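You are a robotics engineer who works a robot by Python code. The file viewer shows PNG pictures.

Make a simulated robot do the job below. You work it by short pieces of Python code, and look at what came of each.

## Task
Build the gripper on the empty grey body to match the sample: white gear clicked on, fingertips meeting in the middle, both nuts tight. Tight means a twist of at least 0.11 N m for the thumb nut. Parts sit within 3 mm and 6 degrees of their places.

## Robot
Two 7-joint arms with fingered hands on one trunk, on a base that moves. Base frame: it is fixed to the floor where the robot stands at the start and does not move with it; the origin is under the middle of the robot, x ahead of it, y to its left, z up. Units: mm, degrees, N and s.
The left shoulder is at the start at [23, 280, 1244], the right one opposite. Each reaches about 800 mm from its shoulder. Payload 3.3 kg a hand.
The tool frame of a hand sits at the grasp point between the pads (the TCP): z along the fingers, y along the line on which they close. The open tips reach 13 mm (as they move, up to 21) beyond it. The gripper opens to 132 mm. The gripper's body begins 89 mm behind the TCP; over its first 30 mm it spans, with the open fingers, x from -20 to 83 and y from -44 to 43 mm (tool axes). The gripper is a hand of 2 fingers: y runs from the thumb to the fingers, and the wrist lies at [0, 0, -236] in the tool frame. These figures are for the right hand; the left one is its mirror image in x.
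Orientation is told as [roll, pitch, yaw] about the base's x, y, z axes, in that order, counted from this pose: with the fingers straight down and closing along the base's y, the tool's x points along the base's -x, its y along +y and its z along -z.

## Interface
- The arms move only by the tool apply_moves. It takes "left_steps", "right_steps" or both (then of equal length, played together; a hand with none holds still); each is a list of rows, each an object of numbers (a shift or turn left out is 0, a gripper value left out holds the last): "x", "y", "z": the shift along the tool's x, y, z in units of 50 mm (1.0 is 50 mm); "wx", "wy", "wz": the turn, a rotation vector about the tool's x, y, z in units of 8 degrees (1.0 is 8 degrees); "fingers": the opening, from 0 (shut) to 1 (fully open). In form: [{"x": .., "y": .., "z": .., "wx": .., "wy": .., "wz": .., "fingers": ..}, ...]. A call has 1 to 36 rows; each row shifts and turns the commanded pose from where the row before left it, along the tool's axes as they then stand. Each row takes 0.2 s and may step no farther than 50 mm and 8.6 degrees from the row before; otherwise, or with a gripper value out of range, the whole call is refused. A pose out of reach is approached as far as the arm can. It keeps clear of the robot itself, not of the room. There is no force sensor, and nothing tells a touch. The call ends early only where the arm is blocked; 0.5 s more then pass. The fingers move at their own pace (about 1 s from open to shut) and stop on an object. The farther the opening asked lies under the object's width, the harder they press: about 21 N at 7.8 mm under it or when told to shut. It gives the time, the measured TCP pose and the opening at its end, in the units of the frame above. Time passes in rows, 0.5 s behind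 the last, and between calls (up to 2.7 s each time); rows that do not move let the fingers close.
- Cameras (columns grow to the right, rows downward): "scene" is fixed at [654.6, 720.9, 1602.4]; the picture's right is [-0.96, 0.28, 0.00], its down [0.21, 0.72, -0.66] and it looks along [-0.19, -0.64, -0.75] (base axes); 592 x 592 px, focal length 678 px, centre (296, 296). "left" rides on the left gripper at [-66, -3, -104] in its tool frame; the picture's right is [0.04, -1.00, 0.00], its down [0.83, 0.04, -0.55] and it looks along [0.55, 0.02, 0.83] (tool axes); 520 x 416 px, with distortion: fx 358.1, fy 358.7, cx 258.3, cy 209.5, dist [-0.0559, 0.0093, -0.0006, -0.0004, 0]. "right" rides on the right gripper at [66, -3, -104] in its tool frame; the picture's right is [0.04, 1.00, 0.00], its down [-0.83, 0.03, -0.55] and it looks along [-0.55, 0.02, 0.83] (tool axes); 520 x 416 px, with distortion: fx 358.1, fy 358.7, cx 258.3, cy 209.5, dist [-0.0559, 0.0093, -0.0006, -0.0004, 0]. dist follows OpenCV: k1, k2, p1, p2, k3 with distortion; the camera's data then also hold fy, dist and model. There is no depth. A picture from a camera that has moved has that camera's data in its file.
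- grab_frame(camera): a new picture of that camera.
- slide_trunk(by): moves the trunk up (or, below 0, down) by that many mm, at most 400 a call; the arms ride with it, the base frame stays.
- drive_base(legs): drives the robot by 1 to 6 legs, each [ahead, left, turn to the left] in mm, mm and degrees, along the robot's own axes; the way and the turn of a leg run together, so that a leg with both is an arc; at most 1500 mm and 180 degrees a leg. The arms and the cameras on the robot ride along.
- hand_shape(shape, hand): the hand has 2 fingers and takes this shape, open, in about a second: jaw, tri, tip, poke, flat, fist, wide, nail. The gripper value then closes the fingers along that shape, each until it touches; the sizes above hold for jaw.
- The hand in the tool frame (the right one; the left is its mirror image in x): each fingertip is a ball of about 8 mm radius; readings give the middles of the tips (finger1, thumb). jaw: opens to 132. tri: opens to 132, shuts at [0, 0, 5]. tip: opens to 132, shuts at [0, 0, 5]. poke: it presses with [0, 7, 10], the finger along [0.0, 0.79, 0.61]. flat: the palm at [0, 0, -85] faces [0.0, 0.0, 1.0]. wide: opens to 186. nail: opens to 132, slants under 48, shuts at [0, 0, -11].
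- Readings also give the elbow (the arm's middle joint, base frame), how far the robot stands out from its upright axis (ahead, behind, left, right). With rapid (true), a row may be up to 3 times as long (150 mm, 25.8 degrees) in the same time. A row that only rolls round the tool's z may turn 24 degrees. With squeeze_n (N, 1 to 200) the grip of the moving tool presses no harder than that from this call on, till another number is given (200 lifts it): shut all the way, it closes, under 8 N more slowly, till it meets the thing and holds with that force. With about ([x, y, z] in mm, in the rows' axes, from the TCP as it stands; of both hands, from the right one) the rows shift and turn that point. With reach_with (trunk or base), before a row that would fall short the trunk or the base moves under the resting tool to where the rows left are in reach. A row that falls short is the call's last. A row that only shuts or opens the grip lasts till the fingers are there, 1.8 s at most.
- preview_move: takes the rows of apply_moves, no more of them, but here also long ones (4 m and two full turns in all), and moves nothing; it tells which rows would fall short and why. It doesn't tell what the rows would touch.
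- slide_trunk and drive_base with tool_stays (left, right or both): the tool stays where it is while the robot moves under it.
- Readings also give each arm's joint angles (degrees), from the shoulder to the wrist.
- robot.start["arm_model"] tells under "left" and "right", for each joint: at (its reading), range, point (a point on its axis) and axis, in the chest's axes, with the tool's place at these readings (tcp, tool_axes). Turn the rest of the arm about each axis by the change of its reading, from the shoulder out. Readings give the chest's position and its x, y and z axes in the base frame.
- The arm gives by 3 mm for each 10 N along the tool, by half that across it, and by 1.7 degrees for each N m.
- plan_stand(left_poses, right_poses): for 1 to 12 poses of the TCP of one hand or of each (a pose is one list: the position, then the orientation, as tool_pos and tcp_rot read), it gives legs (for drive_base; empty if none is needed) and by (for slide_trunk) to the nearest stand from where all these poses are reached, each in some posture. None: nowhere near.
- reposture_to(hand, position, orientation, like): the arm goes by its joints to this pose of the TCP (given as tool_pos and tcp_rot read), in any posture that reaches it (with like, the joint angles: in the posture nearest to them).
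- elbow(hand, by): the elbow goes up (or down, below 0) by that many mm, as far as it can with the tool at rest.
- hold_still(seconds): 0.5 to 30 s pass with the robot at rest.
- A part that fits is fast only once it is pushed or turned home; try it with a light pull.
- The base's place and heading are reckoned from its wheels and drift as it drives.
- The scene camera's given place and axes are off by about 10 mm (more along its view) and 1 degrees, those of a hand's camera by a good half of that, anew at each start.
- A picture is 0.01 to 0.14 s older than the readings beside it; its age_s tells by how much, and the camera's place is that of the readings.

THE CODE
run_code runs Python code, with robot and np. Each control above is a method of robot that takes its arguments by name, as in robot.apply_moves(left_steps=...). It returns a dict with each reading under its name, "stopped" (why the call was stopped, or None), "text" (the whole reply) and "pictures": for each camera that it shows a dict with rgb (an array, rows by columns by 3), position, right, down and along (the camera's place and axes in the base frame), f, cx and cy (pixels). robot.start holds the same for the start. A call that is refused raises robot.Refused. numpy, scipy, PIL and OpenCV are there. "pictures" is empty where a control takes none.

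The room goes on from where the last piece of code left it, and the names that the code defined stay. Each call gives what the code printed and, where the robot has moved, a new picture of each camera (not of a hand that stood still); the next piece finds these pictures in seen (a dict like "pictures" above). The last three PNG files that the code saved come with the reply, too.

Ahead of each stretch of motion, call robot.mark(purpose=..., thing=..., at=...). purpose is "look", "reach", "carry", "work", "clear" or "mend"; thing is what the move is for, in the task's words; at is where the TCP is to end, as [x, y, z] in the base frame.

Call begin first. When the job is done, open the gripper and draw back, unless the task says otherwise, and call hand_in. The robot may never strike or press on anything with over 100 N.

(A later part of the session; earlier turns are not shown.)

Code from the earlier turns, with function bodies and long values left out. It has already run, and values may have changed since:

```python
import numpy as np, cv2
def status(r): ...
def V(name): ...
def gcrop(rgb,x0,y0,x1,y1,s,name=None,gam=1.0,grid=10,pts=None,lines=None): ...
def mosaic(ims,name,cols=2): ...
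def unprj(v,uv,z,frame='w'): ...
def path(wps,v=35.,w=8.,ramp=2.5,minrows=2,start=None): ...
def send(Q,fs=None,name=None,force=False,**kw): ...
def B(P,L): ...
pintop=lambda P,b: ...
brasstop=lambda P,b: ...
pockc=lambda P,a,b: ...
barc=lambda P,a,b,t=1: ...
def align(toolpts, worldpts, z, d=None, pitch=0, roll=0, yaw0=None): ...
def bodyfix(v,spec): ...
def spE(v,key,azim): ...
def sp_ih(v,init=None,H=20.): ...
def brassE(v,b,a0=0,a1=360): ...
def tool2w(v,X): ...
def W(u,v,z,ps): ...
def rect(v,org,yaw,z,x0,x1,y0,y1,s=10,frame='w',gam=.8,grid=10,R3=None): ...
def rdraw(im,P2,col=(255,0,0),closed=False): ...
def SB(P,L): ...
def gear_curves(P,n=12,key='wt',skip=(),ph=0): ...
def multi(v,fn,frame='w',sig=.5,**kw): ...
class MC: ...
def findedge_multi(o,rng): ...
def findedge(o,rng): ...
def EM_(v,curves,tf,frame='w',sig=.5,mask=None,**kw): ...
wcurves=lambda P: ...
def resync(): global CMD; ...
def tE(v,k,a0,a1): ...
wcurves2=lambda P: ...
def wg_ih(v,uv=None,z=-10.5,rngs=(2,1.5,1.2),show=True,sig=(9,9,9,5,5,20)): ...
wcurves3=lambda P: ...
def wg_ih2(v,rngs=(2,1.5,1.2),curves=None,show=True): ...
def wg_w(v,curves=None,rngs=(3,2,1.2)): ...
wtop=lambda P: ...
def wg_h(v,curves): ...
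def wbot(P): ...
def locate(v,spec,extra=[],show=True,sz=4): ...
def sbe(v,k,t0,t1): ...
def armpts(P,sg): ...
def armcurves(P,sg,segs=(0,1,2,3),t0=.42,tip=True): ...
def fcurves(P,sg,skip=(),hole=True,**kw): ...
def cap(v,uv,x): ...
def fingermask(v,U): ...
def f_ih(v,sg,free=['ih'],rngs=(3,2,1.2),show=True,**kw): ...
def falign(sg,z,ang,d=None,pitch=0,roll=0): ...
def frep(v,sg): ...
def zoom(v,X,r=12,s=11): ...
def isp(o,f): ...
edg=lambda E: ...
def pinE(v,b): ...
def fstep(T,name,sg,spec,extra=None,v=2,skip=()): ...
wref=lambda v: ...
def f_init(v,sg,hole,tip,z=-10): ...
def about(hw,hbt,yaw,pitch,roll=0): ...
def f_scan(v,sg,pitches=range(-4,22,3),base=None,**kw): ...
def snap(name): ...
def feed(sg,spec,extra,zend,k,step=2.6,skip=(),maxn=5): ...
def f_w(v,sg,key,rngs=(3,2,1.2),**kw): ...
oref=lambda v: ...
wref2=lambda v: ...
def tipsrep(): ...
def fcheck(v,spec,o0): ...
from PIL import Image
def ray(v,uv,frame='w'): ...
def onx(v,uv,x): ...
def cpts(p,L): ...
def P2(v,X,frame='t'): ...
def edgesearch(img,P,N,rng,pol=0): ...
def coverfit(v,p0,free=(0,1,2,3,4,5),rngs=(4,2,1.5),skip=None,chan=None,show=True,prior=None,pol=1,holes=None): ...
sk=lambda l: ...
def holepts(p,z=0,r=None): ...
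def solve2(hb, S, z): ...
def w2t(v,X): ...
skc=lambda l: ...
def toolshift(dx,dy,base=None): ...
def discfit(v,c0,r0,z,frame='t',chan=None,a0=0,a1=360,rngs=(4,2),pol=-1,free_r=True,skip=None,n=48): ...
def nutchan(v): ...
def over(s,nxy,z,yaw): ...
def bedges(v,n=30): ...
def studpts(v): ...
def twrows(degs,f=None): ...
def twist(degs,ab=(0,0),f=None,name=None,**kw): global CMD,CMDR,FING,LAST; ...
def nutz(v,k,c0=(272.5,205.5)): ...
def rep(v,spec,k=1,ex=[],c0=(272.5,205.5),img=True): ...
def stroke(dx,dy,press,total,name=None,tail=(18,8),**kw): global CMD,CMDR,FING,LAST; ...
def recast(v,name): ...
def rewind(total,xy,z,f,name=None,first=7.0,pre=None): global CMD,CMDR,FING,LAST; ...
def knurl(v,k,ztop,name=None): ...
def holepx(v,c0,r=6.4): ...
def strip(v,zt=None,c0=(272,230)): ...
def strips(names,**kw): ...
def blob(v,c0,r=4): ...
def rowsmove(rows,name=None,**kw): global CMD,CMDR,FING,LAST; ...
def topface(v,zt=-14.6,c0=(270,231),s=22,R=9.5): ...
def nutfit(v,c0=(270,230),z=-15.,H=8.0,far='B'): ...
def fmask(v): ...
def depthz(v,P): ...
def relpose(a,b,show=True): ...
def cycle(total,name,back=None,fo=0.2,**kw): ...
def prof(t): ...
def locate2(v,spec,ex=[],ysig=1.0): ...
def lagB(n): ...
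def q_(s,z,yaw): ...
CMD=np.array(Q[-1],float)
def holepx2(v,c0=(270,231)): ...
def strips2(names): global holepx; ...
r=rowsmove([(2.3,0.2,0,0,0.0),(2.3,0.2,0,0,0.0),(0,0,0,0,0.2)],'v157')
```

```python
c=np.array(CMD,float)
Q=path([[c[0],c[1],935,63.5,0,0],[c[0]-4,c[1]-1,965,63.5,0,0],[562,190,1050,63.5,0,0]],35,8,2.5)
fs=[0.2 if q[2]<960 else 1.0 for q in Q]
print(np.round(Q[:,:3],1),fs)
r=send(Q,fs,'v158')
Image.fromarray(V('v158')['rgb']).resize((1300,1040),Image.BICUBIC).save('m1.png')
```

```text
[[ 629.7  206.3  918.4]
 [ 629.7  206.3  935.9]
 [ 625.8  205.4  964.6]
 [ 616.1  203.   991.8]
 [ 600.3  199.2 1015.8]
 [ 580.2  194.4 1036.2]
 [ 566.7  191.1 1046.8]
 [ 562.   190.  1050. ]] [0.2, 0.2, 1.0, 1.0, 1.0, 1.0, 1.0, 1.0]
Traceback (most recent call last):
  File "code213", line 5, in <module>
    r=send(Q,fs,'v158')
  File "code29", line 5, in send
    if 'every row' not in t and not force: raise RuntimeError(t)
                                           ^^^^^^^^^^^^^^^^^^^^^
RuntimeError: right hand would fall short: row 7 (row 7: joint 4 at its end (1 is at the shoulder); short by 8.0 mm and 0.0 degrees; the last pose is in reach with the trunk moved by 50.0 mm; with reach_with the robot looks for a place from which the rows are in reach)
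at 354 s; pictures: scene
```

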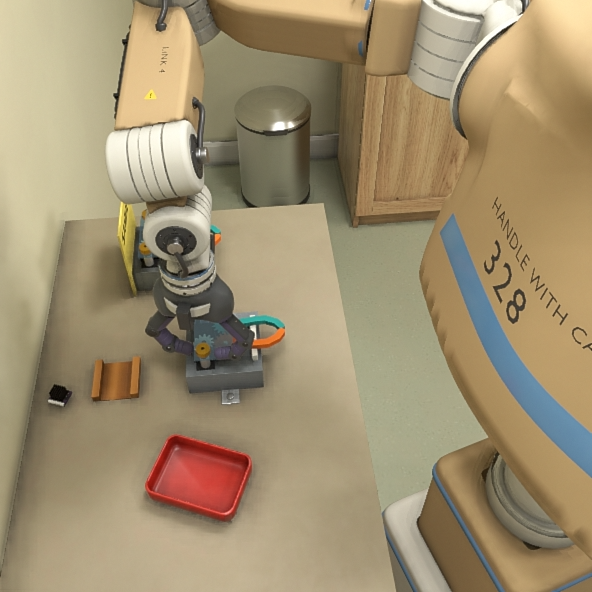

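```python
robot.mark(purpose='clear',thing='finished gripper: draw back',at=[595,180,1040])
Q=path([[c[0],c[1],935,63.5,0,0],[c[0]-2,c[1]-1.5,965,63.5,0,0],[595,180,1040,63.5,0,0]],35,8,2.5)
fs=[0.2 if q[2]<960 else 1.0 for q in Q]
print(np.round(Q[:,:3],1),fs)
r=send(Q,fs,'v158')
Image.fromarray(V('v158')['rgb']).resize((1300,1040),Image.BICUBIC).save('m1.png')
```

```text
[[ 629.7  206.3  918.7]
 [ 629.7  206.3  936.9]
 [ 627.5  204.7  967. ]
 [ 620.3  199.2  995.9]
 [ 607.7  189.6 1021.7]
 [ 598.3  182.5 1035.6]
 [ 595.   180.  1040. ]] [0.2, 0.2, 1.0, 1.0, 1.0, 1.0, 1.0]
t 355.9 pos [595.4, 180.8, 1041.7] rot [0.0, 0.0, 64.0] cmd [ 595.   180.  1040.    63.5    0.     0. ] err [0.4 0.8 1.7] w 131.9 tips [[-0.3, 73.4, 5.5], [-0.3, -74.4, 5.6]] q [125.6, 54.8, -122.4, 138.2, -73.8, 11.0, 21.3] chest [296.0, 478.9, 1302.0]
at 356 s; pictures: scene, right, m1.png
```

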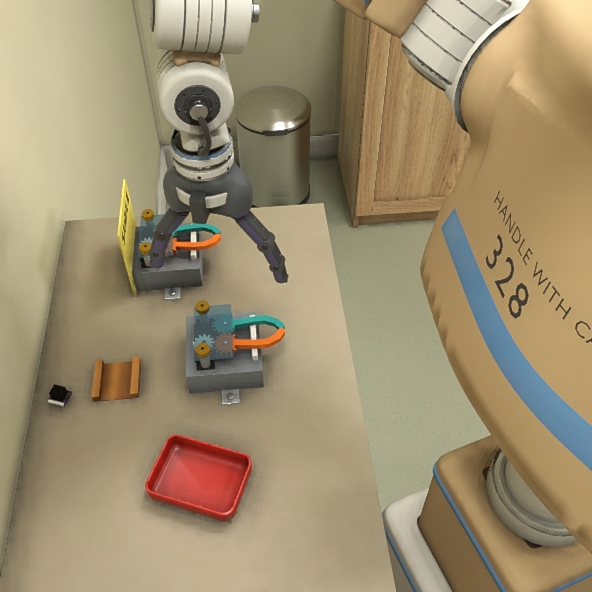

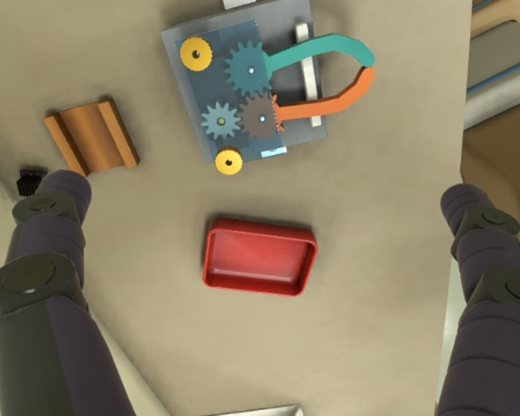

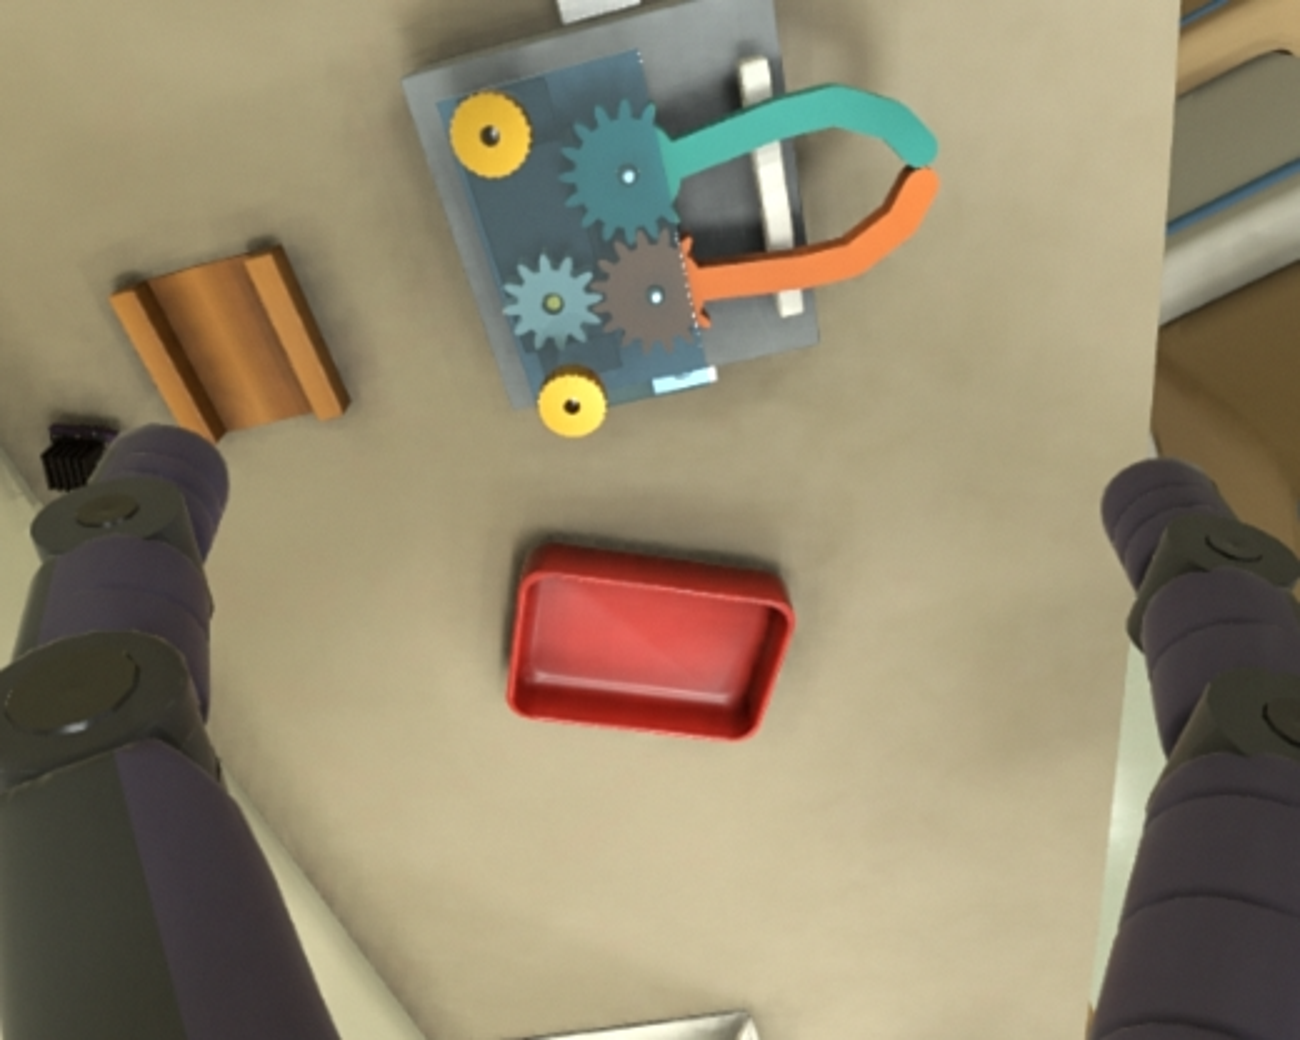

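```python
v=V('v158')
gcrop(v['rgb'],340,40,400,95,14,'m2.png',gam=0.9)
s0=robot.start['pictures']['scene']['rgb']; s1=robot.grab_frame(camera='scene')['pictures']['scene']['rgb']
a=gcrop(s0,20,170,380,560,2.2,None,grid=0); b=gcrop(s1,20,170,380,560,2.2,None,grid=0)
mosaic([a,b],'m1.png',cols=2)
# body-frame measure from the two pins and the tips
zf=905.0
def w(p,z): return unprj(v,np.array(p,float),z)[:2]
print('pins',w((251.2,70.3),914),w((262.2,118.3),914))
for z in (903,906,909):
    print(z,'teal tip',w((368.3,66.0),z),'orange tip',w((368.3,67.2),z))
```

```text
pins [593.47 159.55] [599.82 190.52]
903 teal tip [523.65 190.53] orange tip [523.86 191.26]
906 teal tip [524.25 189.6 ] orange tip [524.45 190.33]
909 teal tip [524.84 188.67] orange tip [525.04 189.39]
at 356 s; pictures: m2.png, m1.png
```

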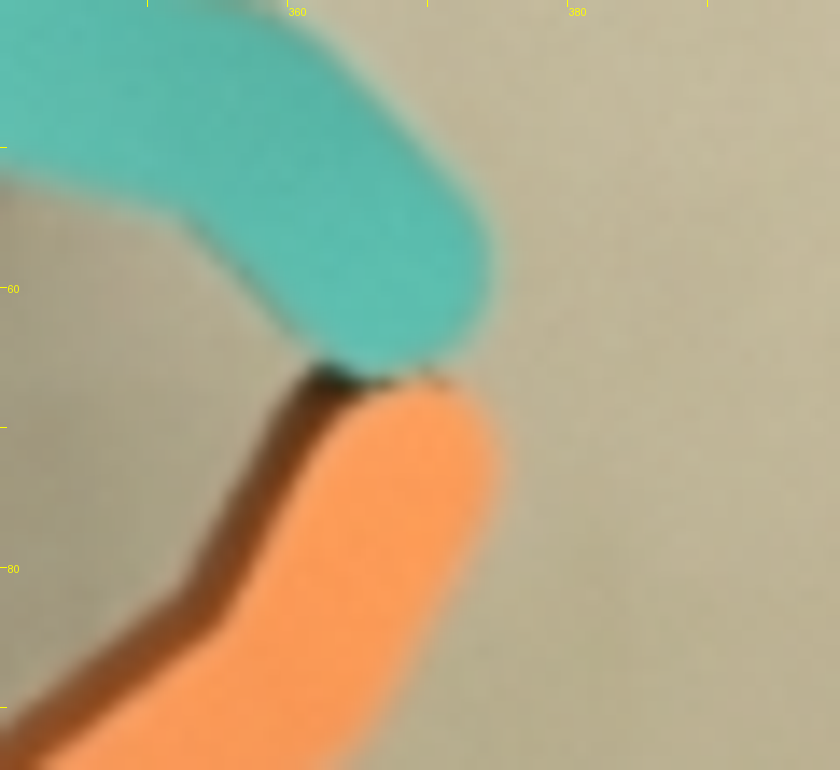

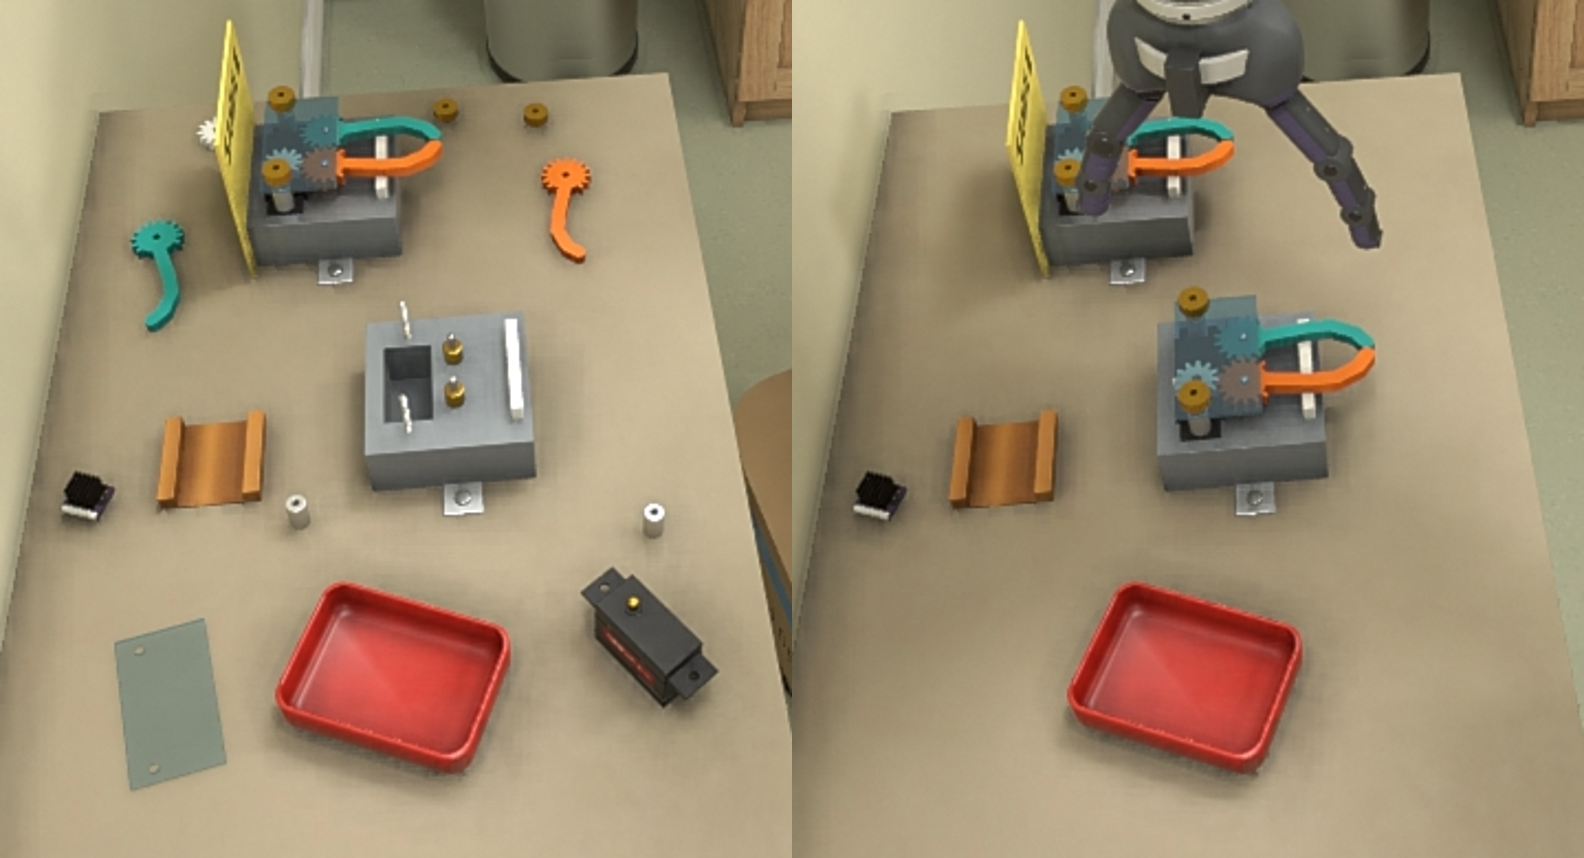

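Request:
hand_in()

```text
Handed in.
```

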